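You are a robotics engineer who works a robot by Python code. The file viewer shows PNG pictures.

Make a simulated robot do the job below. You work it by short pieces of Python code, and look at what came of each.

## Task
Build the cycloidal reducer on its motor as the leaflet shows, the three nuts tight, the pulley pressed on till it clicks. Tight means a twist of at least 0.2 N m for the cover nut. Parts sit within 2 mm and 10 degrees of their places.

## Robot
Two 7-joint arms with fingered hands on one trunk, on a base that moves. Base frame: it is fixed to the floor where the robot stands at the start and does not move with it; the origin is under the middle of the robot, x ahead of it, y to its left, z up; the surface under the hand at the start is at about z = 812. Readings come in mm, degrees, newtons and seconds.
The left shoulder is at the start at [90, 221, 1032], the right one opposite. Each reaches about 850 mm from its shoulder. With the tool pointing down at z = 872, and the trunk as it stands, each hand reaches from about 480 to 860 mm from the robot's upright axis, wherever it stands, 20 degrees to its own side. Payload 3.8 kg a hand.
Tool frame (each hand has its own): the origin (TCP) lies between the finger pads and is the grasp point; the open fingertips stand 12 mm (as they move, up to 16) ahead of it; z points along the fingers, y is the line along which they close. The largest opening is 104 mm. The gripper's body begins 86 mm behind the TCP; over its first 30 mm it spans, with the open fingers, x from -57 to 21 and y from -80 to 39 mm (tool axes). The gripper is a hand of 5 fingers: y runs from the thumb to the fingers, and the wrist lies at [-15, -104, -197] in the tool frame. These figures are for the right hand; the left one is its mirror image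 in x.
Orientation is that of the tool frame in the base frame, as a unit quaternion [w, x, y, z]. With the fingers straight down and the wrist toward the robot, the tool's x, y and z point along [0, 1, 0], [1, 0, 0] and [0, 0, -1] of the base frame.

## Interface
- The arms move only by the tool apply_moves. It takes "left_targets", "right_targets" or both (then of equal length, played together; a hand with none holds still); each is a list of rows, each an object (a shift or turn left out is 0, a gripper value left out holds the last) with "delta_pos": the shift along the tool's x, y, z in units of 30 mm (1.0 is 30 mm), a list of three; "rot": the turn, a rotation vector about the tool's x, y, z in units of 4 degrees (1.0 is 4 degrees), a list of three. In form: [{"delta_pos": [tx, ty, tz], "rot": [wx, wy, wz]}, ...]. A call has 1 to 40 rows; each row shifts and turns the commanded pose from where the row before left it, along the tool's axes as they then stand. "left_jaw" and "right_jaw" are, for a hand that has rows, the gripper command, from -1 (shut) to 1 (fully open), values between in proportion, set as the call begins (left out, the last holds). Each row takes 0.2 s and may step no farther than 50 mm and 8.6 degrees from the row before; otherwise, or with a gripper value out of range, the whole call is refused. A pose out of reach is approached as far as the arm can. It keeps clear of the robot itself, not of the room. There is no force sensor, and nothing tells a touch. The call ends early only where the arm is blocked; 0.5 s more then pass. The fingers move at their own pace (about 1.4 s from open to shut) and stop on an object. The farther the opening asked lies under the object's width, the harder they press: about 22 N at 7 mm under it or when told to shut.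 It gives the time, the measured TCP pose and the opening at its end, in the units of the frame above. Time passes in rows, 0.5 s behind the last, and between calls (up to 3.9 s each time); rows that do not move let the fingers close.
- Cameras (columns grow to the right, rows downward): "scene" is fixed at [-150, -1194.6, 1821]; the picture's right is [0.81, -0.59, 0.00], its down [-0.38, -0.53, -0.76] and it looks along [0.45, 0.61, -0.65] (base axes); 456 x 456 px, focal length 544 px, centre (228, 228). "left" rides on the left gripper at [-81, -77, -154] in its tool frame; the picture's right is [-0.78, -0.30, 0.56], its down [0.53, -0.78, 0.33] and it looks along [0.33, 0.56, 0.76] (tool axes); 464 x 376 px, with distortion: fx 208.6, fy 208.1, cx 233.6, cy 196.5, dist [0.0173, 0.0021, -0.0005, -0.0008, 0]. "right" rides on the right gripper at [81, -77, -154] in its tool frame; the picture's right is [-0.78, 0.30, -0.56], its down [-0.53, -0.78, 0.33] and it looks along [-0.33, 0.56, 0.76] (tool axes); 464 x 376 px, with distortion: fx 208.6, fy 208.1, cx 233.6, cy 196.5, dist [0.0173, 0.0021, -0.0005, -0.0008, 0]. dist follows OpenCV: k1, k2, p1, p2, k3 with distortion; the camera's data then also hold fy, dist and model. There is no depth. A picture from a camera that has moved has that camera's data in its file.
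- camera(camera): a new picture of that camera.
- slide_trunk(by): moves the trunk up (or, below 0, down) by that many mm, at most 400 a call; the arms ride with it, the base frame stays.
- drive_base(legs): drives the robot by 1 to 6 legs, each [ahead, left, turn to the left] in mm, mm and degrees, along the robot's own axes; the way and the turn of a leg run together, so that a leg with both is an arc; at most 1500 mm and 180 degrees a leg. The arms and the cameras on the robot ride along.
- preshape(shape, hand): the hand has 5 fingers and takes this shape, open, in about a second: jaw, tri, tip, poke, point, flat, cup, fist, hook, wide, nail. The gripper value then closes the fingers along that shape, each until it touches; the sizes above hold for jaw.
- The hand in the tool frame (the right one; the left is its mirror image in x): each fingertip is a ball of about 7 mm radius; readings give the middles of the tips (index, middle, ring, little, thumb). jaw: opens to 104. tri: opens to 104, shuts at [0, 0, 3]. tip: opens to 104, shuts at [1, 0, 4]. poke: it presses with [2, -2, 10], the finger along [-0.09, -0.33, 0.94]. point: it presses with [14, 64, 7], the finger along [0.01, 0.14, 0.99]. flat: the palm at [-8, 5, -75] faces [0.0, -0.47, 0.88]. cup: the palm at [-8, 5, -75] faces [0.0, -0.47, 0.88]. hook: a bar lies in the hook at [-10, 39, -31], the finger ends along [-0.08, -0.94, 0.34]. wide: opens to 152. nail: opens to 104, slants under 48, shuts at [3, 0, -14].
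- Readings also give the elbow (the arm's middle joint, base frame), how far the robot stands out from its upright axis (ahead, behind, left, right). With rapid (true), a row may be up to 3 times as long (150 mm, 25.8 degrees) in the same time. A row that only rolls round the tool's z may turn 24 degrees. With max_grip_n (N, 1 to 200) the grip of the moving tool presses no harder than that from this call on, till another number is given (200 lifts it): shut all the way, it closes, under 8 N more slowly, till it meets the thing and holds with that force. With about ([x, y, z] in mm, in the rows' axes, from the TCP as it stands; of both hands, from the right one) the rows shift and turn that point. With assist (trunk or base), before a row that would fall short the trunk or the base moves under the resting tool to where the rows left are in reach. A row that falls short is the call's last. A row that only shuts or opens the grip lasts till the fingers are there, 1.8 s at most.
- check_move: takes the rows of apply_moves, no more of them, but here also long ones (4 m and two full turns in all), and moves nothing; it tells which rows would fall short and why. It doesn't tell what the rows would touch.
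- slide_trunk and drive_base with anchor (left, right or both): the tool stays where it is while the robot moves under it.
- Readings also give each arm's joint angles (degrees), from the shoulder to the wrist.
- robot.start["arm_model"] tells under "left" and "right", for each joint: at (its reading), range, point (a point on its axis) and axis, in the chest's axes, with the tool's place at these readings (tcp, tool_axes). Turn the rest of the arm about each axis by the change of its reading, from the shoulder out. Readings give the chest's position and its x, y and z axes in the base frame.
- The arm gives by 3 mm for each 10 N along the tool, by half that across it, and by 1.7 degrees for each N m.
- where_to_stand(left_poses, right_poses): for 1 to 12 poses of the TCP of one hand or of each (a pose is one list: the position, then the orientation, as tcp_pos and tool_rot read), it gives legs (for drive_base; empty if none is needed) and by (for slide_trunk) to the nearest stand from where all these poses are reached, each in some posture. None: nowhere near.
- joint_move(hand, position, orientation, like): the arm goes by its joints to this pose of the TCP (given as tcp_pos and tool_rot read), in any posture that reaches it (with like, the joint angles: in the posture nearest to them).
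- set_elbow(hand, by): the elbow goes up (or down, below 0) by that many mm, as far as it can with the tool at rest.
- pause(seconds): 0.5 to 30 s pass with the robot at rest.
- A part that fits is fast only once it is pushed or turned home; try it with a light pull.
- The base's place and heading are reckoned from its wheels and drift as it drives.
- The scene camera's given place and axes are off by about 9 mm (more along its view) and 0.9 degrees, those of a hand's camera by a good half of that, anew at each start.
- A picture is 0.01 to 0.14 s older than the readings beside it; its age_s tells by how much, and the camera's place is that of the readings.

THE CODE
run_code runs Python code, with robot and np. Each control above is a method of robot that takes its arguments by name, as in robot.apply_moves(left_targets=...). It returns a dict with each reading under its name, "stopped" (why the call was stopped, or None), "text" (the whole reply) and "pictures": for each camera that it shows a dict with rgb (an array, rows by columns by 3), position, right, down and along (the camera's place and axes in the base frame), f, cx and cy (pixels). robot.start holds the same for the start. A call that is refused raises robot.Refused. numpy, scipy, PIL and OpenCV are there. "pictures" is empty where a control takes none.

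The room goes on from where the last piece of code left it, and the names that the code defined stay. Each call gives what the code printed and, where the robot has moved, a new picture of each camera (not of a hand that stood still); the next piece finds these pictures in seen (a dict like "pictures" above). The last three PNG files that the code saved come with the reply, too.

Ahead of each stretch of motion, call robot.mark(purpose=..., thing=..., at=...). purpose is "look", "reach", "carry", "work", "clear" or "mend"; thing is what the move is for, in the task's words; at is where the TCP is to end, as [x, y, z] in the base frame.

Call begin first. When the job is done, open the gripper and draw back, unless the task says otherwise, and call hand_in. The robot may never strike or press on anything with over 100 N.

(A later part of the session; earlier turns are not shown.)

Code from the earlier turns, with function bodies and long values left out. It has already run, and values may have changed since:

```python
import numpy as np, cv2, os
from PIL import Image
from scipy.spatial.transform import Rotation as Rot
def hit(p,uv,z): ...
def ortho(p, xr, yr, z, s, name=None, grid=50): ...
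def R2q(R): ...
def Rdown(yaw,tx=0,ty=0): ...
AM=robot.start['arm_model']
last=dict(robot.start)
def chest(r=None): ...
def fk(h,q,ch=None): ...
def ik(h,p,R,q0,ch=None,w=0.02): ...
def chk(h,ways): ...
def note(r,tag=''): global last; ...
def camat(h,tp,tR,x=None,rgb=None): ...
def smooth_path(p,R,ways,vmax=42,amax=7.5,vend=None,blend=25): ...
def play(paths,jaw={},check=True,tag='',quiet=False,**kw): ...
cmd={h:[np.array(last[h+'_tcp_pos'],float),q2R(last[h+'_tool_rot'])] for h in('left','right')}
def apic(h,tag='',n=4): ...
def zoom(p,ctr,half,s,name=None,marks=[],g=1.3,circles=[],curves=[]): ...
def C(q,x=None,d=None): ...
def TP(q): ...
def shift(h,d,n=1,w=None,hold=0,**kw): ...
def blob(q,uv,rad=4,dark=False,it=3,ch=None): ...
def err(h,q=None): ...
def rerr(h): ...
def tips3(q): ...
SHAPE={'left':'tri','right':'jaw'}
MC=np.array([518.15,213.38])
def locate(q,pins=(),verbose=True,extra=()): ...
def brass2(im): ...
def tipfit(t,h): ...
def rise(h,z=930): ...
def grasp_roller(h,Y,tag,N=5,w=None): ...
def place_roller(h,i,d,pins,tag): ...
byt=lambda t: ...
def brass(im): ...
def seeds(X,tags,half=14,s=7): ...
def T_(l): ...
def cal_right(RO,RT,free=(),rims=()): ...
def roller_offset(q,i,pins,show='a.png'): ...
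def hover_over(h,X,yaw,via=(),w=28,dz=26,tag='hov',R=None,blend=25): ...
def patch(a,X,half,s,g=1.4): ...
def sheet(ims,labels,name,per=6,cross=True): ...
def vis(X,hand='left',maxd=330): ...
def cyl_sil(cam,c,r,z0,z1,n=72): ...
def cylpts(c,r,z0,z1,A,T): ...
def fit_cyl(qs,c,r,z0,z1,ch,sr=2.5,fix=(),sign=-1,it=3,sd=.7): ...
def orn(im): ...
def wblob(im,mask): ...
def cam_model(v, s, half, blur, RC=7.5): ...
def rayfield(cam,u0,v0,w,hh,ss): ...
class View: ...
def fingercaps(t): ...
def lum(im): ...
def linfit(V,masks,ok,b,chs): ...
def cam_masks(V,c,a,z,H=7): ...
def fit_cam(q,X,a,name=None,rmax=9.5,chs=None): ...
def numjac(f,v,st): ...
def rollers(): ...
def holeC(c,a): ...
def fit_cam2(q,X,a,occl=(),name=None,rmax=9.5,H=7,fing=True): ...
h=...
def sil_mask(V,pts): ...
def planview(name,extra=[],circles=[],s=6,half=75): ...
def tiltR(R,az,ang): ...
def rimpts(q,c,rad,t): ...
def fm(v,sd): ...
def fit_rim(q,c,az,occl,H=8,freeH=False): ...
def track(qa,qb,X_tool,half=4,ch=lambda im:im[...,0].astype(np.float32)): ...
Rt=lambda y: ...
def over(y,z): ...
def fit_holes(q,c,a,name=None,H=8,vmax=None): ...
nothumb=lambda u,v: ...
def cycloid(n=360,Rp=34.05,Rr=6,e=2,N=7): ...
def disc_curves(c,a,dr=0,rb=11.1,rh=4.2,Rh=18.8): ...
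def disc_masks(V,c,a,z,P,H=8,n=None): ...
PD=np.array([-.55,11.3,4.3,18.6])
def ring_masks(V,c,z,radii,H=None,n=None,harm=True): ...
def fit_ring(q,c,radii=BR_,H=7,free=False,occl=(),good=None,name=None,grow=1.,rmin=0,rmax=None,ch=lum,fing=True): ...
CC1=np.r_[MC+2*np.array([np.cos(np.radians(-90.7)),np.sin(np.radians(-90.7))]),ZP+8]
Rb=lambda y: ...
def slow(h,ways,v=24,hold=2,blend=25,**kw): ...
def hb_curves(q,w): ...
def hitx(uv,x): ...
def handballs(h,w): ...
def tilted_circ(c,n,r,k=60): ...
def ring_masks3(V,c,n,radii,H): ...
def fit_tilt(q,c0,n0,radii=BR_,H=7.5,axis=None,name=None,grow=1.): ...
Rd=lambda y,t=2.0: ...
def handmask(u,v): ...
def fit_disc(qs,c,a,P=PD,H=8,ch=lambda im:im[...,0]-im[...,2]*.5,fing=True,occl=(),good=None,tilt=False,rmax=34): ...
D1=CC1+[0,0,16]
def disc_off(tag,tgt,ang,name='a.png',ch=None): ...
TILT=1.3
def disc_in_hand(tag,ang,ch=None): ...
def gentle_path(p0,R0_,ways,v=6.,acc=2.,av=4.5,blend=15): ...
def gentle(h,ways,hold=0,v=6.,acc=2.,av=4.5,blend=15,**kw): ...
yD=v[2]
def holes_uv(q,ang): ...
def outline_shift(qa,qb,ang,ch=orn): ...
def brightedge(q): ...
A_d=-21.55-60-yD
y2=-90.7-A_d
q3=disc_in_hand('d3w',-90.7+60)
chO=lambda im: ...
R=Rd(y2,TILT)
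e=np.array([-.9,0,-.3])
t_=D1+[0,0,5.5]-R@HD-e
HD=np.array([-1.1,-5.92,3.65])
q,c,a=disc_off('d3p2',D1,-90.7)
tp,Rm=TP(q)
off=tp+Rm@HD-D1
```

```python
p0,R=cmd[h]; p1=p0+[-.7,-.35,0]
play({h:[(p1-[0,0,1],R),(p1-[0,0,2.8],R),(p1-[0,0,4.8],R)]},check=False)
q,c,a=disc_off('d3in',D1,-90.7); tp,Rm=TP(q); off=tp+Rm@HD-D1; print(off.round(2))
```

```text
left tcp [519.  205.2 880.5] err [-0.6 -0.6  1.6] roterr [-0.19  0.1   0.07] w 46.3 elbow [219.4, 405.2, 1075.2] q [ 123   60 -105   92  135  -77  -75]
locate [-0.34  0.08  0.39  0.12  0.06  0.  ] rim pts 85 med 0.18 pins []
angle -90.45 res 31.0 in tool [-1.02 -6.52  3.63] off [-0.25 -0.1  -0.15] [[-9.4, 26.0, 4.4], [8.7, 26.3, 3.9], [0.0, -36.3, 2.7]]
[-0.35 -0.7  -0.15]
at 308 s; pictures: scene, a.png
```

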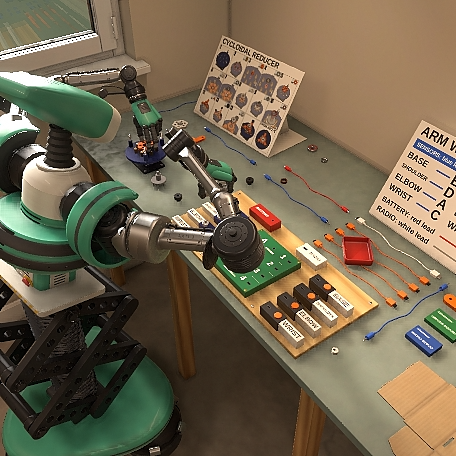

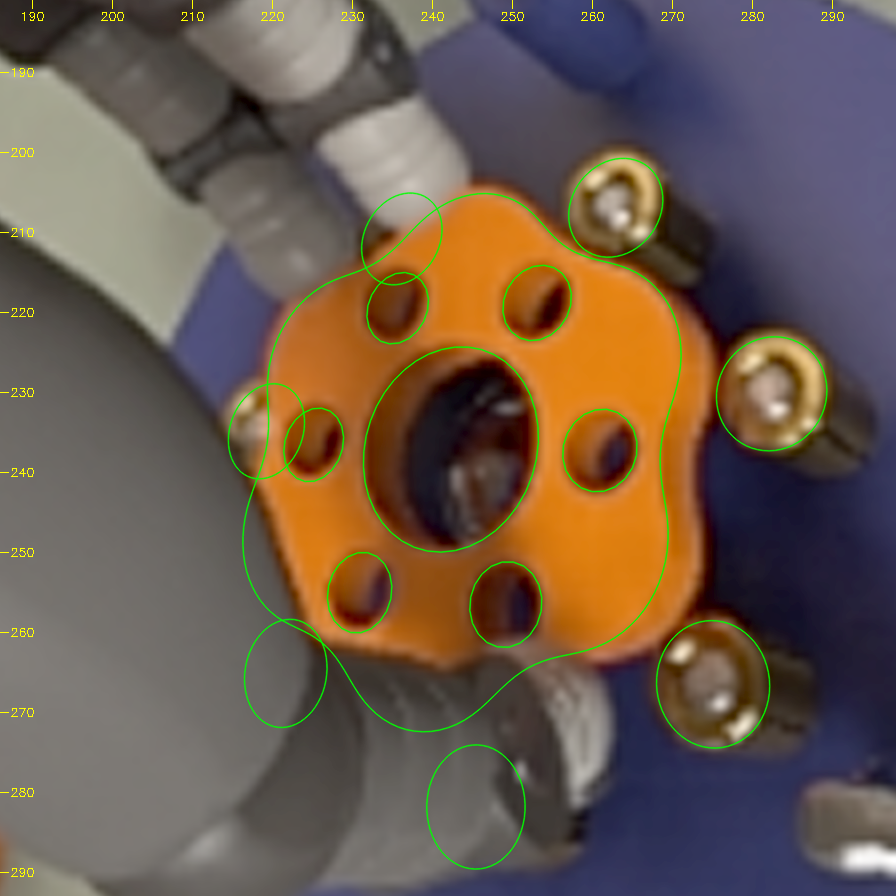

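```python
robot.mark(purpose='clear',thing='orange disc',at=[float(v) for v in cmd[h][0]+[0,0,14]])
p0,R=cmd[h]
play({h:[(p0,R),(p0,R),(p0+[0,0,5],R),(p0+[0,0,14],R)]},jaw={h:58},check=False)
q=apic(h,'d3rel',6); locate(q)
v,res=fit_disc([q],CC1,-90.7,good=handmask); print((v[:2]-CC1[:2]).round(2),v[2],res)
zoom(q,CC1,48,9,'a.png',g=1.5,curves=disc_curves(CC1,-90.7,*PD));
```

```text
left tcp [517.5 205.1 892.9] err [-2.1 -0.7 -0. ] roterr [ 0.04  0.09 -0.04] w 58.4 elbow [219.2, 407.6, 1080.7] q [ 125   59 -106   92  136  -78  -74]
locate [ 0.73 -0.32  0.29  0.17  0.03 -0.  ] rim pts 95 med 0.17 pins []
[ 0.96 -0.22] -92.34464827696203 33.09444625507842
at 311 s; pictures: scene, left, a.png
```

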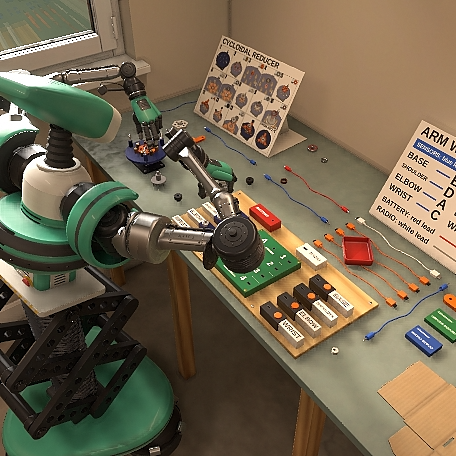

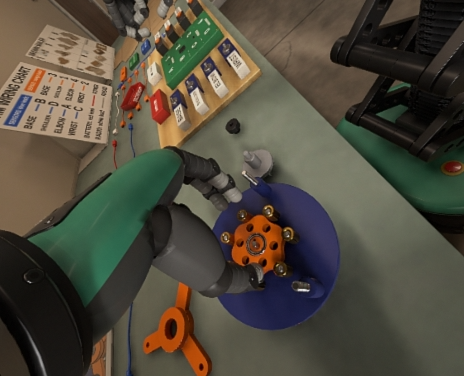

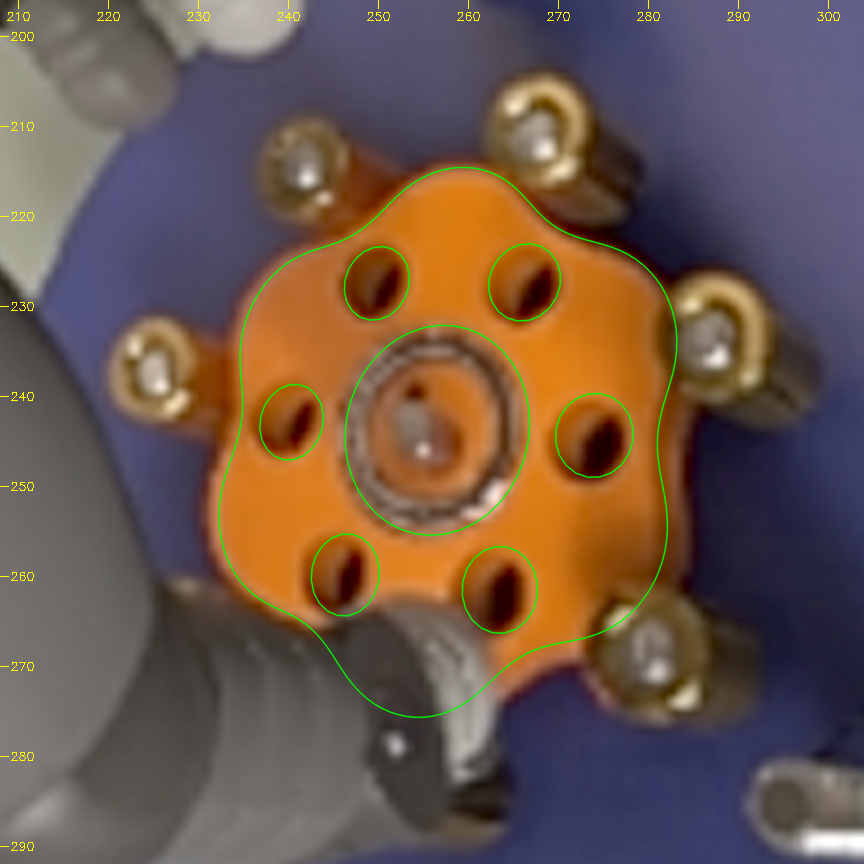

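```python
def P7(p,R): return [float(v) for v in np.r_[p,R2q(R)]]
B_=np.array([1003,-130,793.5]); Rd_=np.array([1022,-53,793.5]); M_=np.r_[MC,860]
for nm,kw in(('R B',dict(right_poses=[P7(B_,Rdown(10))])),('R B+red',dict(right_poses=[P7(B_,Rdown(10)),P7(Rd_,Rdown(15))])),
             ('R B+red+M',dict(right_poses=[P7(B_,Rdown(10)),P7(Rd_,Rdown(15)),P7(M_,Rdown(60))])),
             ('L B+red+M',dict(left_poses=[P7(B_,Rdown(-20)),P7(Rd_,Rdown(-15)),P7(M_,Rdown(15))])),
             ('R B tilt',dict(right_poses=[P7(B_,tiltR(Rdown(10),190,15))])),
             ('R cam',dict(right_poses=[P7([479,-715,793.5],Rdown(-50))]))):
    r=robot.where_to_stand(**kw); print(nm,{k:v for k,v in r.items() if k in('legs','by')},r['text'][:300].replace('\n',' | '))
q0=np.array(last['right_joint angles'])
for y in(20,0,-20,-40,-60,-80,-100,-120,-140):
    q1,e_,el=ik('right',np.array([479,-715,793.5]),Rdown(y),q0); q0=q1; print(y,q1.round(),round(e_,1),el.round())
q0=np.array([116,-10,-94,78,-116,81,-96.])
for y in(-40,-30,-20,-10,0,20,40,60,75,90,105):
    q1,e_,el=ik('right',M_,Rdown(y),q0); print('motor',y,q1.round(),round(e_,1),el.round())
```

```text
R B {'legs': [[75.0, -225.0, 0.0], [0.0, 0.0, 60.0]], 'by': 0.0} legs: [[75.0, -225.0, 0.0], [0.0, 0.0, 60.0]] | by: 0.0
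R B+red {'legs': [[75.0, -225.0, 0.0], [0.0, 0.0, 60.0]], 'by': 0.0} legs: [[75.0, -225.0, 0.0], [0.0, 0.0, 60.0]] | by: 0.0
R B+red+M {'legs': [[75.0, -225.0, 0.0], [0.0, 0.0, 60.0]], 'by': 0.0} legs: [[75.0, -225.0, 0.0], [0.0, 0.0, 60.0]] | by: 0.0
L B+red+M {'legs': [[75.0, -225.0, 0.0], [0.0, 0.0, -60.0]], 'by': 0.0} legs: [[75.0, -225.0, 0.0], [0.0, 0.0, -60.0]] | by: 0.0
R B tilt {'legs': [[75.0, -225.0, 0.0], [0.0, 0.0, 60.0]], 'by': 0.0} legs: [[75.0, -225.0, 0.0], [0.0, 0.0, 60.0]] | by: 0.0
R cam {'legs': [], 'by': 0.0} legs: [] | by: 0.0
20 [  26.  123.  -71.   78. -164.  -48.  -99.] 0.0 [ 211. -551. 1169.]
0 [  25.  129.  -72.   90. -156.  -31.  -90.] 0.0 [ 205. -536. 1195.]
-20 [  22.  134.  -70.   99. -148.  -15.  -80.] 0.0 [ 210. -520. 1216.]
-40 [  14.  138.  -66.  105. -137.   -2.  -68.] 0.0 [ 234. -500. 1233.]
-60 [  -0.  145.  -60.  107. -120.    5.  -57.] 0.0 [ 287. -464. 1244.]
-80 [  2. 142. -53. 106. -91.  25. -71.] 0.0 [ 281. -475. 1239.]
-100 [ -2. 140. -47. 101. -78.  40. -65.] 0.0 [ 296. -478. 1228.]
-120 [ -7. 137. -40.  92. -67.  54. -58.] 0.0 [ 313. -483. 1211.]
-140 [-13. 134. -35.  82. -56.  67. -50.] 0.0 [ 330. -490. 1188.]
motor -40 [ 111.  -23.  -90.   59. -115.  110.  -55.] 39.1 [ 405. -108. 1053.]
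motor -30 [ 111.  -23.  -90.   60. -118.  107.  -63.] 25.4 [ 405. -108. 1053.]
motor -20 [ 111.  -23.  -90.   60. -121.  103.  -71.] 11.1 [ 405. -108. 1052.]
motor -10 [ 115.  -22.  -95.   62. -114.   95.  -77.] 0.0 [ 406. -112. 1072.]
motor 0 [ 116.  -18.  -95.   69. -115.   90.  -83.] 0.0 [ 419. -130. 1075.]
motor 20 [ 115.  -10.  -95.   78. -117.   79.  -98.] 0.0 [ 438. -165. 1076.]
motor 40 [ 114.   -4.  -93.   82. -115.   68. -117.] 0.0 [ 452. -194. 1069.]
motor 60 [ 110.    0.  -90.   82. -108.   60. -143.] 0.0 [ 459. -213. 1051.]
motor 75 [ 105.    1.  -84.   78. -101.   59. -166.] 0.0 [ 461. -216. 1029.]
motor 90 [ 114.    3.  -95.   84.  -90.   48. -172.] 41.1 [ 462. -229. 1069.]
motor 105 [ 143.  -21. -144.   63. -159.  -45.  -73.] 0.0 [ 380. -133. 1174.]
at 311 s; pictures: scene
```

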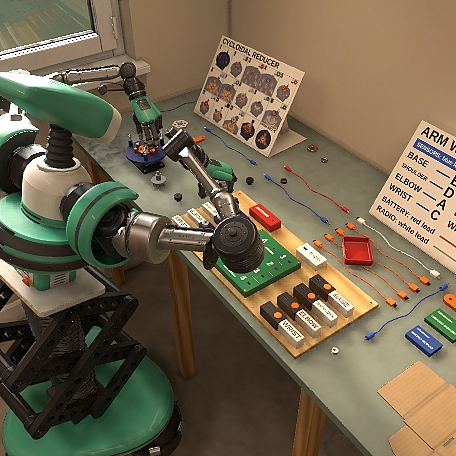

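```python
XW=np.array([479,-715,808.])
for yend in(-20,-35,-50,-65,-80,-100):
    q0=np.array(last['right_joint angles']); p0=cmd['right'][0]
    for k in np.linspace(0,1,12):
        q0,e_,el=ik('right',p0*(1-k)+np.r_[XW[:2],880]*k,Rdown(-10*(1-k)+yend*k),q0)
    q0,e_,el=ik('right',np.r_[XW[:2],794],Rdown(yend),q0); print(yend,q0.round(),round(e_,1),el.round())
    print('   ',chk('right',[(np.array([520,-450,925.]),Rdown((yend-10)/2)),(np.r_[XW[:2],900],Rdown(yend)),(np.r_[XW[:2],794],Rdown(yend))]).split('\n')[0][:200])
sc=apic('scene',n=8)
im=ortho(sc,(370,720),(-800,-560),812,3,None,50); Image.fromarray(im).save('a.png')
```

```text
-20 [  93.  126.  -92.  101.  -90.   39. -172.] 8.7 [  80. -567. 1068.]
    right hand would fall short: row 1, 2, 3 (row 1: joint 4 at its end (1 is at the shoulder); short by 197.0 mm and 4.0 degrees; another posture of the arm reaches the last pose; with assist the robot l
-35 [ 116.  127. -100.  104. -112.   55. -153.] 0.0 [  72. -565. 1002.]
    right hand would fall short: row 1 (row 1: joint 4 at its end (1 is at the shoulder); short by 185.0 mm and 10.0 degrees; another posture of the arm reaches the last pose; with assist the robot looks 
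-50 [ 112.  125. -100.  107. -122.   60. -130.] 0.0 [  81. -569. 1013.]
    every row is in reach
-65 [ 109.  122.  -98.  107. -128.   69. -111.] 0.0 [  98. -575. 1022.]
    every row is in reach
-80 [ 107.  117.  -97.  106. -129.   78.  -95.] 0.0 [ 121. -580. 1028.]
    every row is in reach
-100 [ 106.  110.  -97.  101. -128.   91.  -77.] 0.0 [ 156. -585. 1030.]
    every row is in reach
at 311 s; pictures: scene, a.png
```

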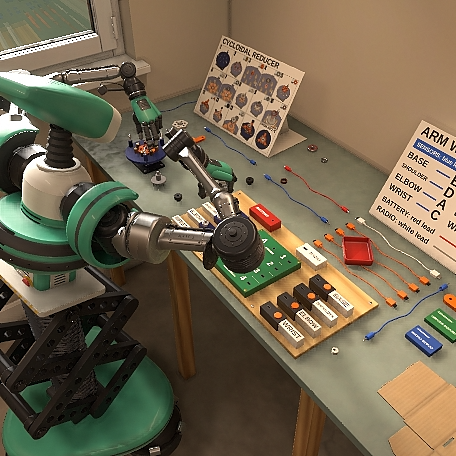

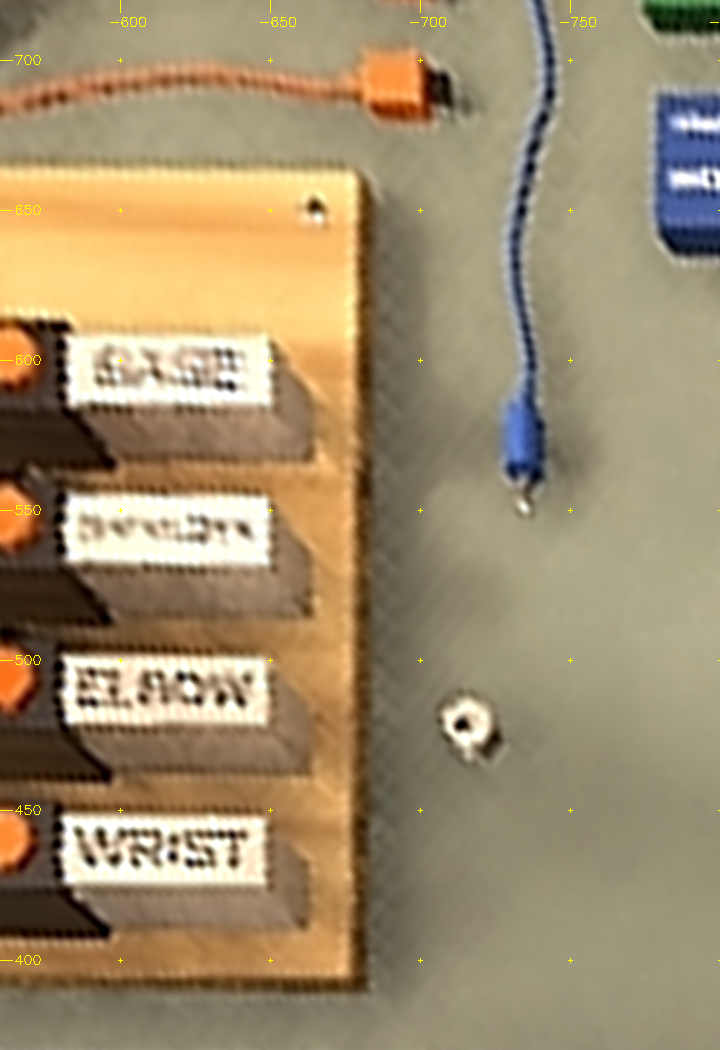

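```python
def Rz(a): return Rot.from_euler('z',a,degrees=True).as_matrix()
b0=np.array(last['robot x, y, heading']); cp0,cR0=chest(); CH_rel=(Rz(-b0[2])@(cp0-np.r_[b0[:2],0]),Rz(-b0[2])@cR0)
def ch_at(b,dz=0): return (np.r_[b[:2],dz]+Rz(b[2])@CH_rel[0],Rz(b[2])@CH_rel[1])
QL0=np.array([105,65,-80,110,90,-70,10.])
def yaw_range(h,b,P_,tilt=0):
    ch=ch_at(b); sh=fk(h,QL0,ch)[2][1]; d=P_-sh; az=np.degrees(np.arctan2(d[1],d[0])); sg=1 if h=='left' else -1
    seed=QL0 if h=='left' else np.array([110,45,-90,110,-115,80,-100.])
    p0,R0_,_=fk(h,seed,ch); y0=az-25*sg; qq=seed
    Rf=lambda y:tiltR(Rdown(y),az+180,tilt)
    for k in np.linspace(.25,1,4):
        qq,e_,el=ik(h,p0*(1-k)+P_*k,R0_@Rot.from_rotvec(k*Rot.from_matrix(R0_.T@Rf(y0)).as_rotvec()).as_matrix(),qq,ch)
    res={}
    for s in(1,-1):
        q1=qq.copy()
        for y in np.arange(y0,y0+s*181,s*15):
            q1,e_,el=ik(h,P_,Rf(y),q1,ch); rg=np.array(AM[h]['range']); m=np.minimum(q1-rg[:,0],rg[:,1]-q1).min()
            if e_<.5: res[round(y)]=(m,q1[3])
            elif res and abs(y-y0)>30: break
    return (min(res),max(res),round(min(v[1] for v in res.values())),round(max(v[1] for v in res.values()))) if res else None
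parts=dict(W=[482,-714,800.],B=[1003,-130,793.5],R=[1022,-53,793.5],M=[518,213,870.],disc=[741,365,813.],nutL=[690,447,815.],outp=[492,85,850.],nut1=[495,-20,815.],cover=[697,231,825.])
for b in((165,-300,-15),(165,-300,-30),(190,-330,-25),(165,-300,-45)):
    print(b,{k:yaw_range('left',np.array(b,float),np.array(v)) for k,v in parts.items()})
```

```text
(165, -300, -15) {'W': (-114, -54, 60, 75), 'B': (-27, 48, 22, 49), 'R': (39, 39, 10, 10), 'M': (77, 212, 92, 138), 'disc': (-7, 128, 29, 73), 'nutL': (16, 121, 21, 60), 'outp': (127, 142, 138, 143), 'nut1': (-180, -75, 131, 142), 'cover': (-119, 181, 26, 109)}
(165, -300, -30) {'W': (-162, 3, 46, 92), 'B': (-53, 67, 35, 69), 'R': (-32, 58, 34, 58), 'M': (146, 221, 87, 116), 'disc': (-2, 133, 22, 71), 'nutL': (21, 111, 21, 53), 'outp': (-145, -145, 119, 119), 'nut1': (-162, -132, 134, 136), 'cover': (-127, 203, 25, 109)}
(190, -330, -25) {'W': (-178, -13, 40, 97), 'B': (-52, 83, 30, 73), 'R': (-30, 75, 29, 62), 'M': (133, 223, 84, 120), 'disc': (0, 120, 35, 69), 'nutL': (37, 112, 25, 50), 'outp': (143, 143, 141, 141), 'nut1': (-157, -127, 134, 136), 'cover': (-95, 205, 32, 109)}
(165, -300, -45) {'W': (-224, 61, 30, 108), 'B': (-63, 87, 35, 79), 'R': (-42, 78, 30, 67), 'M': (183, 228, 74, 92), 'disc': (18, 123, 21, 60), 'nutL': None, 'outp': None, 'nut1': None, 'cover': (-75, 105, 25, 100)}
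at 311 s; pictures: none, as the robot has not moved
```

```python
parts['pulley']=[668,-27,815.]; parts['nut2']=[725,-85,815.]
for b in((95,-94,40),(85,-94,50)):
    print(b,'R',{k:yaw_range('right',np.array(b,float),np.array(v)) for k,v in parts.items()})
    print(b,'L',{k:yaw_range('left',np.array(b,float),np.array(v)) for k,v in parts.items() if k in('M','outp','nut1','cover','disc')})
```

```text
(95, -94, 40) R {'W': (-211, 44, 27, 102), 'B': (-29, 1, 32, 42), 'R': None, 'M': (-92, 88, 63, 119), 'disc': (32, 47, 29, 32), 'nutL': None, 'outp': (82, 82, 141, 141), 'nut1': (114, 114, 141, 141), 'cover': (-62, 73, 27, 90), 'pulley': (-129, 111, 85, 134), 'nut2': (-139, 131, 75, 127)}
(95, -94, 40) L {'M': (-166, 164, 34, 111), 'disc': None, 'outp': (-196, 119, 54, 118), 'nut1': (-133, 62, 61, 112), 'cover': (-32, 58, 25, 55)}
(85, -94, 50) R {'W': (-33, 12, 48, 81), 'B': (-47, 13, 19, 48), 'R': (-11, 4, 22, 26), 'M': (-94, 86, 76, 128), 'disc': (1, 61, 34, 54), 'nutL': (38, 53, 24, 28), 'outp': (-101, -11, 111, 140), 'nut1': (-117, -57, 127, 143), 'cover': (-79, 71, 35, 99), 'pulley': (-134, 136, 91, 138), 'nut2': (-144, 156, 78, 130)}
(85, -94, 50) L {'M': (-105, 105, 23, 98), 'disc': None, 'outp': (-119, 76, 50, 107), 'nut1': (-100, 20, 64, 102), 'cover': None}
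at 311 s; pictures: none, as the robot has not moved
```

```python
h='right'; XW=np.array([482,-713.5,808.5]); Rt2=lambda y,t=.5:tiltR(Rdown(y),y+180,t)
t_=np.r_[XW[:2],858]-np.array([2,1.5,.5])
pr=smooth_path(*cmd['right'],[(np.array([520,-450,935.]),Rdown(-48)),(np.r_[t_[:2],915],Rdown(-88)),(t_,Rt2(-95),25)],blend=40)
pl=smooth_path(*cmd['left'],[(np.r_[cmd['left'][0][:2],925],cmd['left'][1]),(np.array([460,300,950.]),Rdown(-50)),(np.array([378,368,960.]),Rdown(-5))],blend=25)
robot.mark(purpose='reach',thing='white cam',at=[float(XW[0]),float(XW[1]),814.])
print(len(pr),len(pl))
r=play({'right':pr,'left':pl},jaw={'right':45,'left':30},max_grip_n=10)
if r:
    note(robot.preshape(shape='tri',hand=h)); SHAPE[h]='tri'
    q=apic(h,'whov',10); zoom(q,XW,24,16,'a.png',g=1.1,circles=[(XW,7.5)])
```

```text
15 14
right tcp [ 481.8 -713.1  860.2] err [1.8 1.9 2.7] roterr [-0.06  0.21  0.07] w 44.8 elbow [151.6, -584.2, 1016.5] q [ 116  112  -92  103 -130  100  -90]
left tcp [374.4 364.7 961.4] err [-3.6 -3.3  1.4] roterr [ 0.16 -0.01  0.06] w 28.0 elbow [-4.5, 411.4, 982.1] q [146 110 -96 128  96 -85   5]
at 316 s; pictures: scene, right, left, a.png
```

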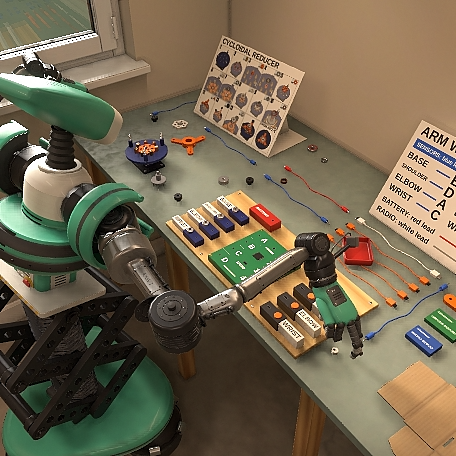

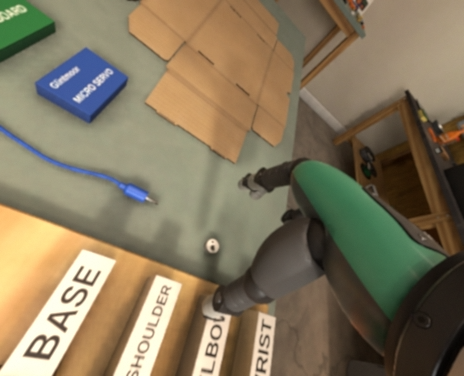

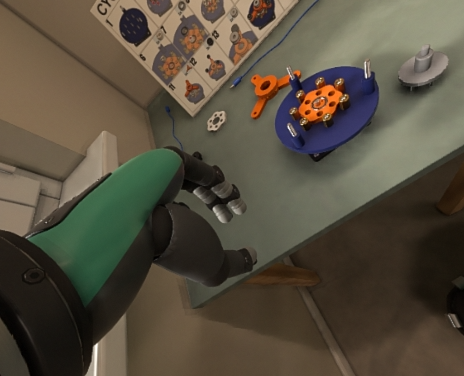

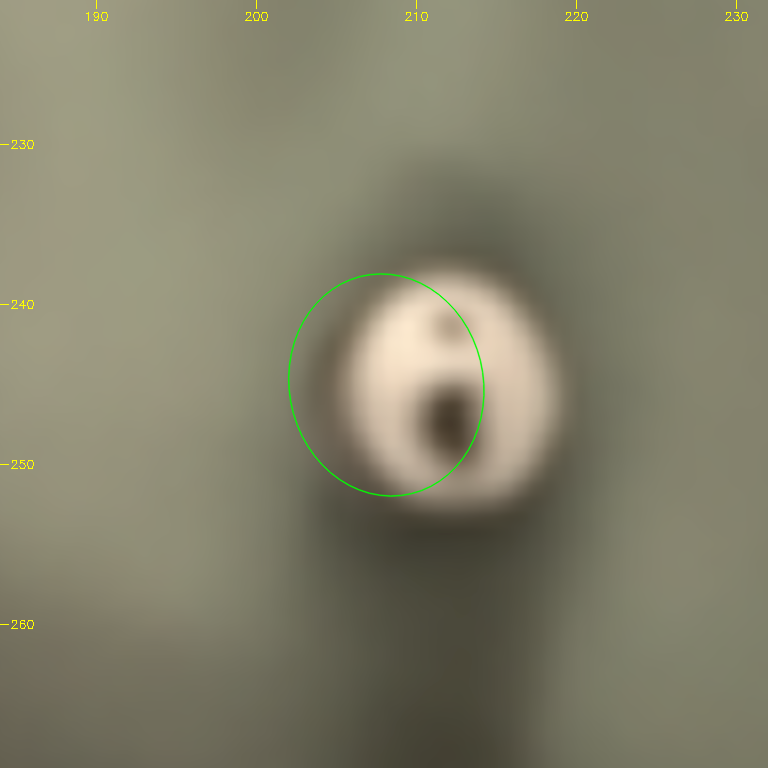

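```python
X=hit(C(q),(212.2,245.4),808.5); a0=np.degrees(np.arctan2(*(hit(C(q),(212.1,241.3),808.5)-X)[1::-1])); print(X,a0)
for CAMSIDE in(1,-1): print(CAMSIDE,fit_cam2(q,X,a0,[],'a.png',rmax=8.5,H=8))
print(q['tips'].tolist(),err(h))
Image.fromarray(ortho(C(q),(420,560),(-780,-620),812,5,None,20)).save('b.png')
```

```text
[ 477.23930897 -714.84089459  808.5       ] -70.45663069129918
1 (array([ 477.3 , -714.82,  808.5 ]), np.float64(-75.7), np.float64(0.91), np.float64(11.27))
-1 (array([ 477.1 , -714.95,  808.5 ]), np.float64(-69.6), np.float64(0.93), np.float64(10.24))
[[7.6, 58.0, 3.9], [-9.1, 51.2, 3.9], [-24.8, -7.7, -54.9], [-36.7, -8.9, -61.8], [0.4, -59.3, 1.5]] [1.68098078 1.78128977 2.61890538]
at 316 s; pictures: a.png, b.png
```

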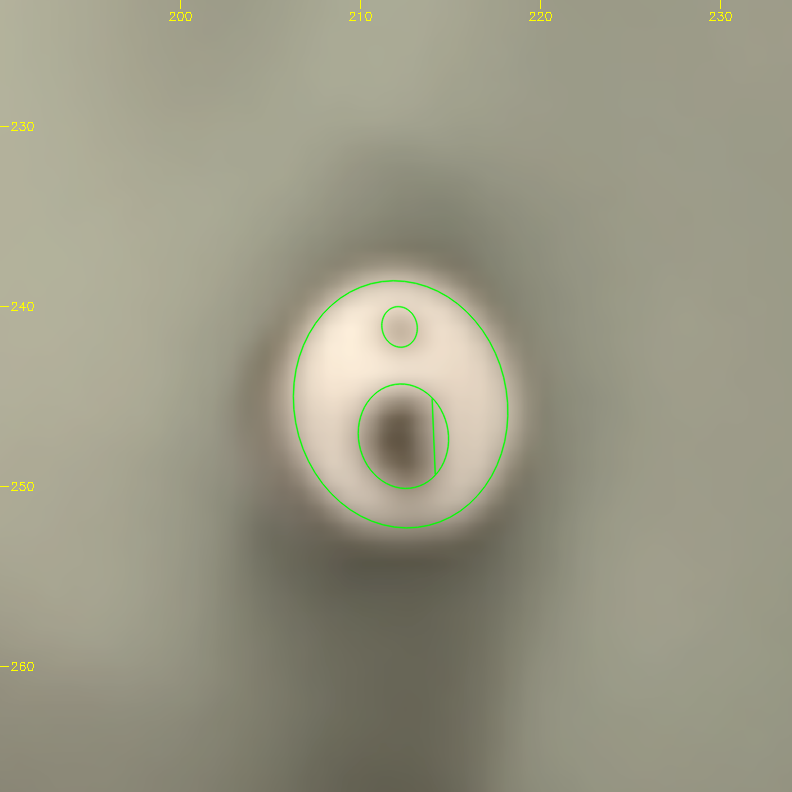

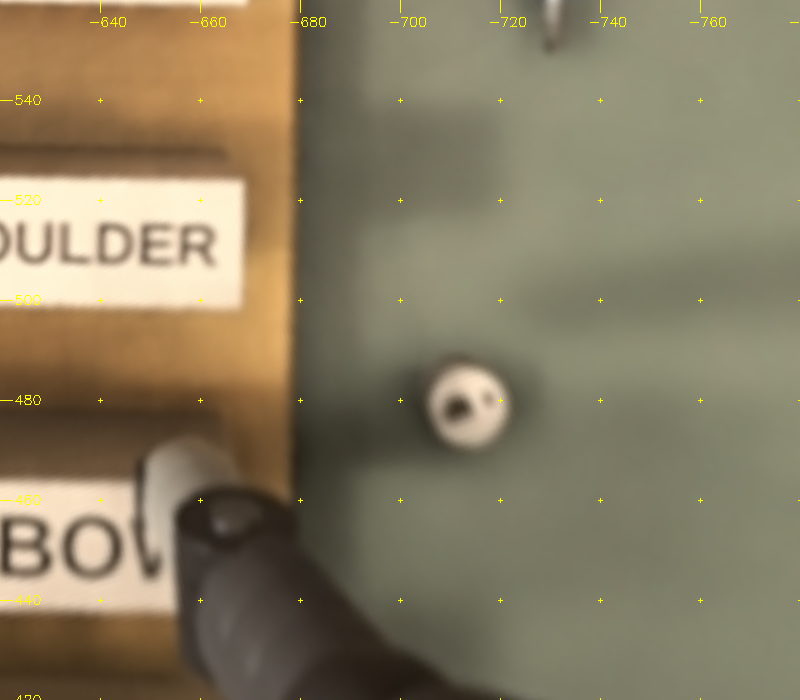

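```python
CAMSIDE=-1; XW=np.array([477.15,-714.9,808.5]); yW=-105; R=Rt2(yW); e=np.array([1.7,1.6,1.5])
tgt=np.r_[(XW-R@np.array([0,.6,0]))[:2],817.5]-e; p0=cmd[h][0]
path=[(p0+(tgt-p0)*np.array([k,k,kz]),Rt2(-95+(yW+95)*k)) for k,kz in((.25,.02),(.5,.06),(.8,.14),(1,.3),(1,.55),(1,.8),(1,.95),(1,1),(1,1))]
play({h:path},jaw={h:19},max_grip_n=20)
q=apic(h,'wg',10); c,a,b,res=fit_cam2(q,XW,-70,[],'a.png',rmax=8.5,H=8); tp,Rm=TP(q)
print(c,a,res,'tool',(Rm.T@(c-tp)).round(2),tp,q['tips'][[0,1,4]].tolist(),[x[2].round(1) for x in tips3(q)],fit_holes(q,c,a))
zoom(q,c,40,10,'b.png',marks=tips3(q),g=1.3);
```

```text
right tcp [ 477.3 -715.9  817.8] err [1.7 0.  1.8] roterr [-0.06  0.17 -0.4 ] w 16.9 elbow [164.7, -585.7, 1015.3] q [ 116  109 -100  100 -130  100  -77]
[ 477.64 -714.35  808.5 ] -69.6 6.28 tool [ 0.14 -1.31  8.84] [ 477.18836553 -715.50159334  817.34888615] [[9.3, 15.6, 4.1], [-8.8, 15.7, 4.1], [0.3, -15.9, 3.6]] [np.float64(813.4), np.float64(813.4), np.float64(813.6)] (array([ 477.5884052 , -714.36573265,  808.5       ]), np.float64(-69.707460832084), np.float64(8.313822814763013))
at 318 s; pictures: scene, right, a.png, b.png
```

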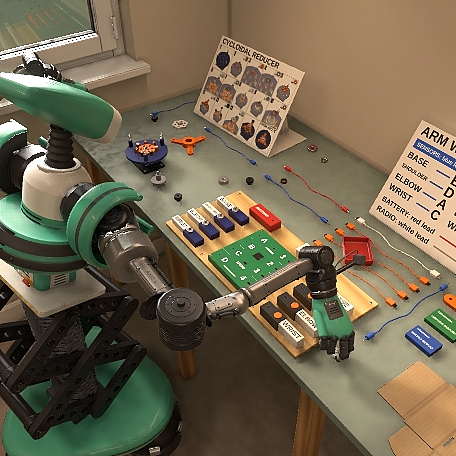

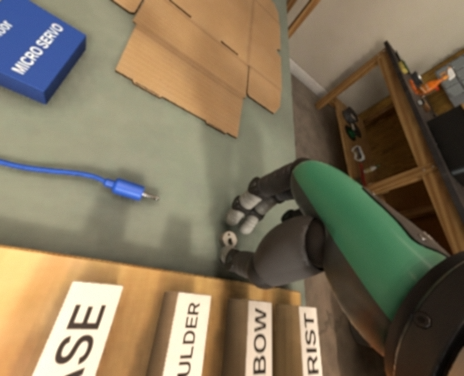

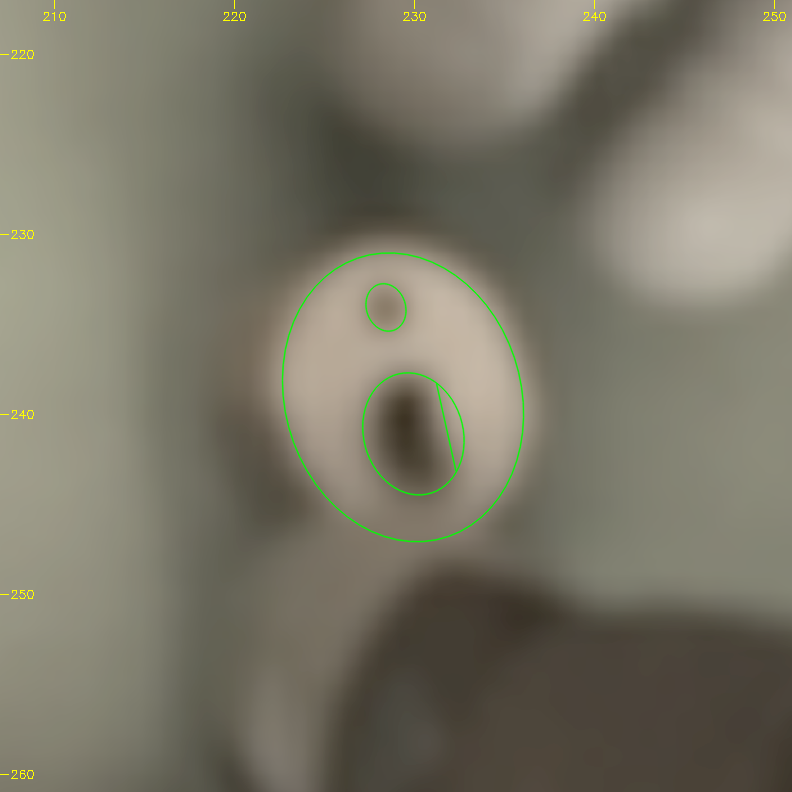

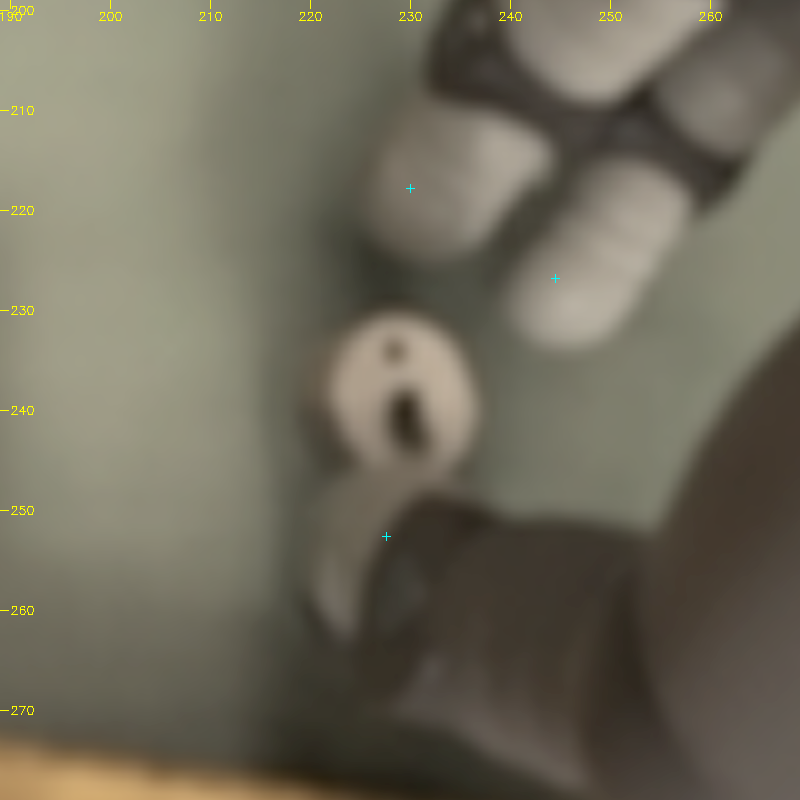

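```python
p0,R=cmd[h]; d=R@np.array([0,-1.5,0]); d[2]=0; e0=rerr(h)[2]
play({h:[(p0+d+[0,0,-1.5],R),(p0+d+[0,0,-4],R),(p0+d+[0,0,-6.3],R)]},check=False)
print('lag',rerr(h)[2]-e0)
q=apic(h,'wg2',6); tp,Rm=TP(q); c,a,res=fit_holes(q,c,a); print(c,a,(Rm.T@(c-tp)).round(2),tp,[x[2].round(1) for x in tips3(q)])
```

```text
right tcp [ 477.  -714.2  812.3] err [1.  0.3 2.6] roterr [ 0.01 -0.18 -0.17] w 17.8 elbow [162.7, -584.3, 1015.9] q [ 116  109 -101  100 -130   99  -76]
lag 0.7999999999999545
[ 477.83585387 -714.24933139  808.5       ] -69.14559837560259 [0.8  0.04 4.11] [ 477.06762285 -713.9693913   812.61121872] [np.float64(808.4), np.float64(808.6), np.float64(810.3)]
at 319 s; pictures: scene, right
```

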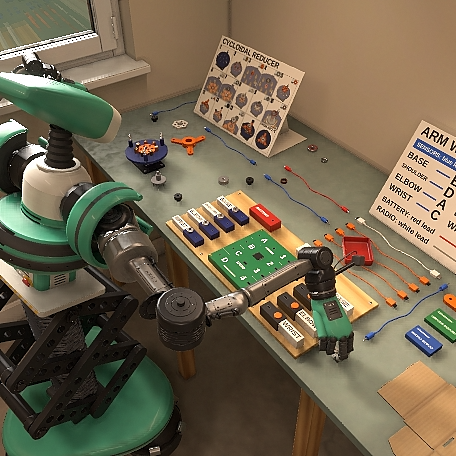

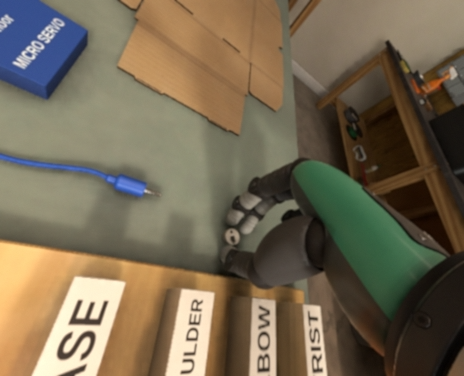

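```python
shift(h,(0,0,-.8),w=0,hold=5,max_grip_n=1.5)
qh=apic(h,'wh',8); tp,Rm=TP(qh); c,a,res=fit_holes(qh,c,a,'b.png',vmax=lambda u,v:v<241); HC=Rm.T@(c-tp); print(c,a,HC.round(2),tp,qh['tips'][[0,1,4]].tolist(),tipfit(qh['tips'],h),[x[2].round(1) for x in tips3(qh)])
robot.mark(purpose='carry',thing='white cam',at=[float(MC[0]),float(MC[1]+2),878.])
p0,R=cmd[h]; play({h:[(p0+[0,0,z],R) for z in(2,5,9,13)]},check=False)
q=apic(h,'wu',8); tp,Rm=TP(q); c,a,res=fit_holes(q,tp+Rm@HC,a,vmax=lambda u,v:v<241); print(a,(Rm.T@(c-tp)).round(2),q['tips'][[0,1,4]].tolist(),q['w'])
sheet([zoom(a_,(232,236),18,14,g=1.2) for a_ in(qh,q)],['     grip','     lifted'],'a.png',per=2,cross=False)
```

```text
right tcp [ 478.7 -711.5  811.4] err [2.7 3.  2.5] roterr [ 0.23 -0.33 -0.06] w 5.0 elbow [165.0, -585.4, 1014.5] q [ 116  109 -100  100 -129   99  -76]
[ 477.10707766 -715.01411061  808.5       ] -105.4153460389165 [-0.79  4.51  3.79] [ 479.02396237 -710.84861815  812.28560942] [[8.7, 10.2, 3.9], [-9.0, 8.8, 4.1], [0.0, -14.7, 4.1]] [ 0.67789639 -0.96697585 13.7497453 ] [np.float64(808.5), np.float64(808.2), np.float64(808.1)]
right tcp [ 477.9 -712.8  823.1] err [1.9 1.7 1.2] roterr [ 0.03 -0.07 -0.17] w 5.0 elbow [160.2, -586.4, 1018.7] q [ 116  109  -99  100 -129  100  -77]
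-118.79410744320145 [-2.07  4.96  3.8 ] [[8.9, 11.0, 4.5], [-9.0, 8.8, 4.1], [-0.8, -13.9, 3.8]] 5.0
at 322 s; pictures: scene, right, b.png, a.png
```

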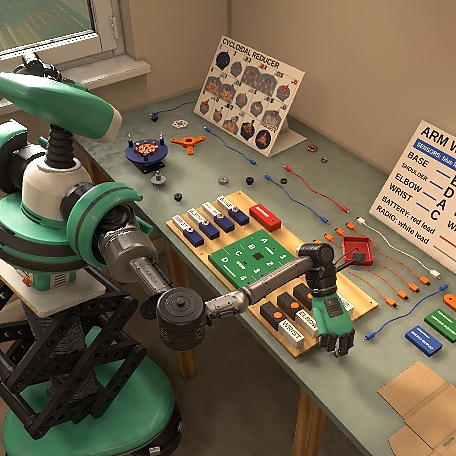

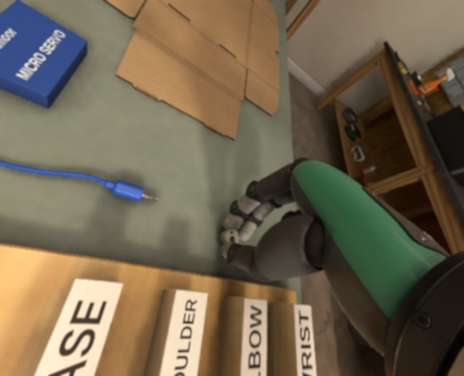

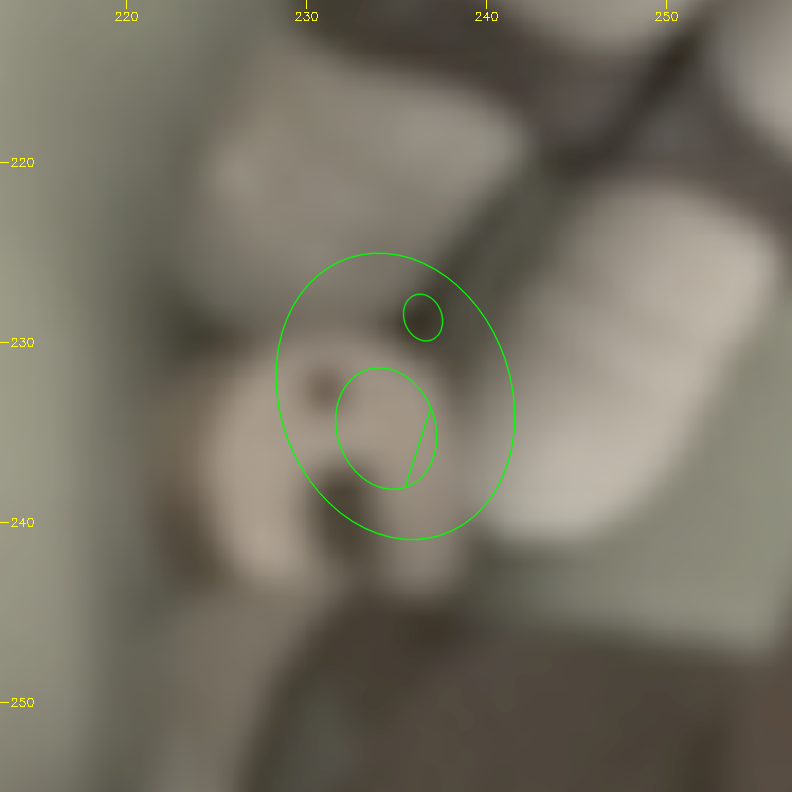

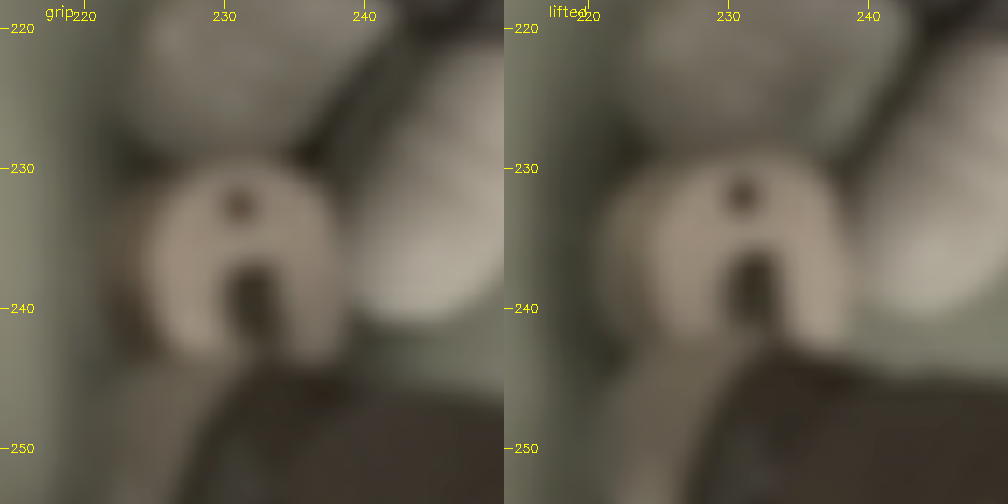

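```python
noth_r=lambda u,v:v<241.5
def wcam(q,a0,name=None):
    tp,Rm=TP(q); c0=tp+Rm@HC; c,a,res=fit_holes(q,c0,a0,name,vmax=noth_r); yaw=np.degrees(np.arctan2(Rm[1,1],Rm[0,1]))
    print(q['tag'],'cam',(Rm.T@(c-tp)).round(2),'hole',(Rm.T@(holeC(c,a)-tp)).round(2),'lobe-yaw',round(a-yaw,1),'res',round(res,1),'w',q['w'],'marker px',blob(q,(231,232),2,dark=True).round(2)); return c,a
ct=camat('right',np.zeros(3),np.eye(3)); HC=hit(ct,(231.6,236),4.0); print(HC)
c,a=wcam(q,-75,'b.png'); HC=Rm.T@(c-tp); A_in=a-yW
yaw2=89.3-A_in; print(yaw2)
WAY=[(np.array([490,-700,872.]),Rt2(-102)),(np.array([580,-560,876.]),Rt2(-75)),(np.array([610,-300,876.]),Rt2(-30)),(np.array([600,-40,880.]),Rt2(15)),(np.array([570,123,895.]),Rt2(yaw2-12)),(np.r_[MC,895],Rt2(yaw2))]
print(chk(h,WAY).split('\n')[0])
gentle(h,WAY[:2],v=11,acc=3,blend=25)
q=apic(h,'wv',8); c,a=wcam(q,-75+A_in,'a.png')
```

```text
[1.54539225 0.03834373 4.        ]
wu cam [ 0.95 -0.62  4.  ] hole [-0.07 -2.33  3.98] lobe-yaw 30.8 res 4.5 w 5.0 marker px [231.02 231.7 ]
58.69460375092177
every row is in reach
rows 23
right tcp [ 581.3 -559.2  877.2] err [1.3 0.8 1.2] roterr [ 0.03  0.07 -0.3 ] w 5.0 elbow [234.3, -579.5, 1031.5] q [ 114   95  -90  111 -126  103  -85]
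wv cam [ 1.44 -0.73  3.99] hole [ 0.72 -2.59  3.98] lobe-yaw 21.2 res 10.0 w 5.0 marker px [232.07 231.93]
at 328 s; pictures: scene, right, b.png, a.png
```

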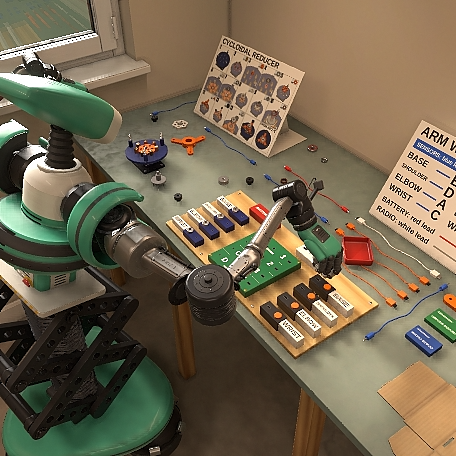

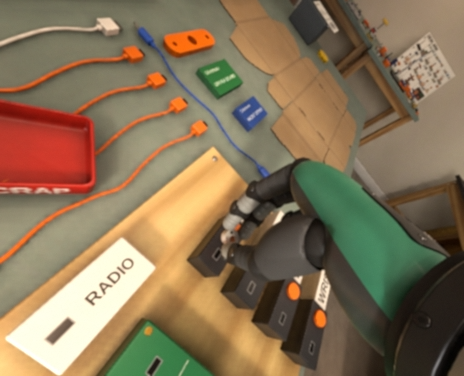

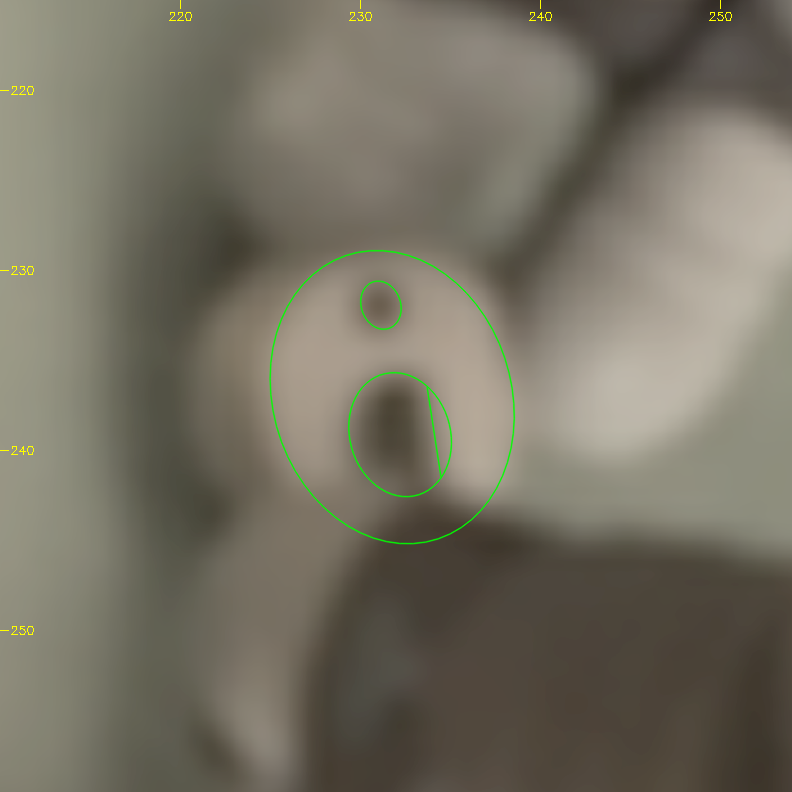

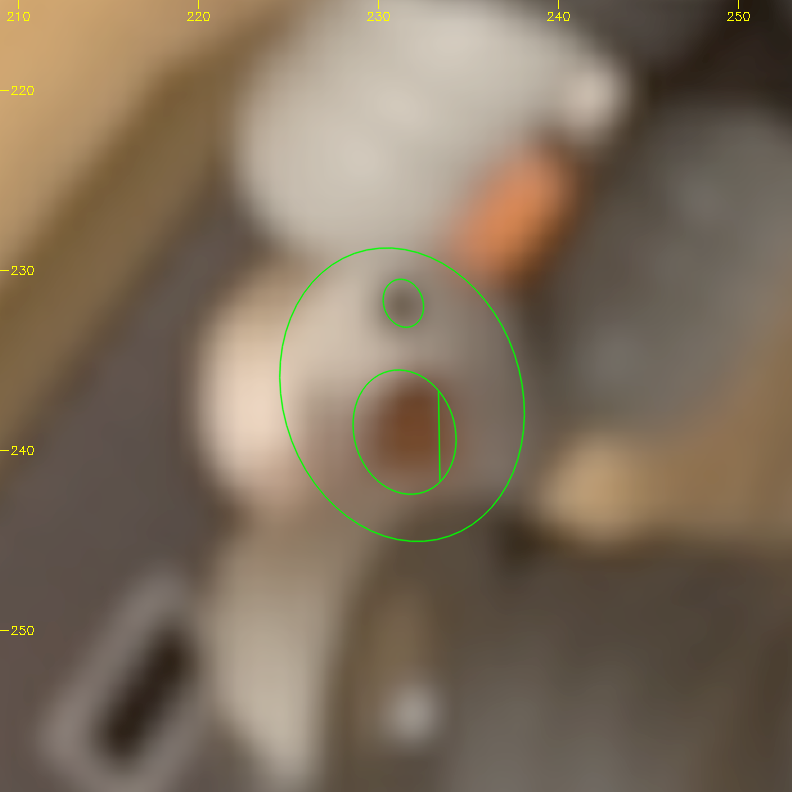

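```python
gentle(h,WAY[2:4],v=15,acc=3,av=4.5,blend=60)
q=apic(h,'ww',8); c,a=wcam(q,15+A_in,'a.png')
```

```text
rows 39
right tcp [601.9 -40.3 881. ] err [ 1.9 -0.3  1. ] roterr [-0.32  0.05 -0.05] w 0.0 elbow [444.5, -407.1, 1074.1] q [ 116   38  -93  114 -117   78 -106]
ww cam [ 0.69 -0.46  4.  ] hole [-0.7  -1.9   3.99] lobe-yaw 44.0 res 15.6 w 0.0 marker px [231.58 231.2 ]
at 336 s; pictures: scene, right, a.png
```

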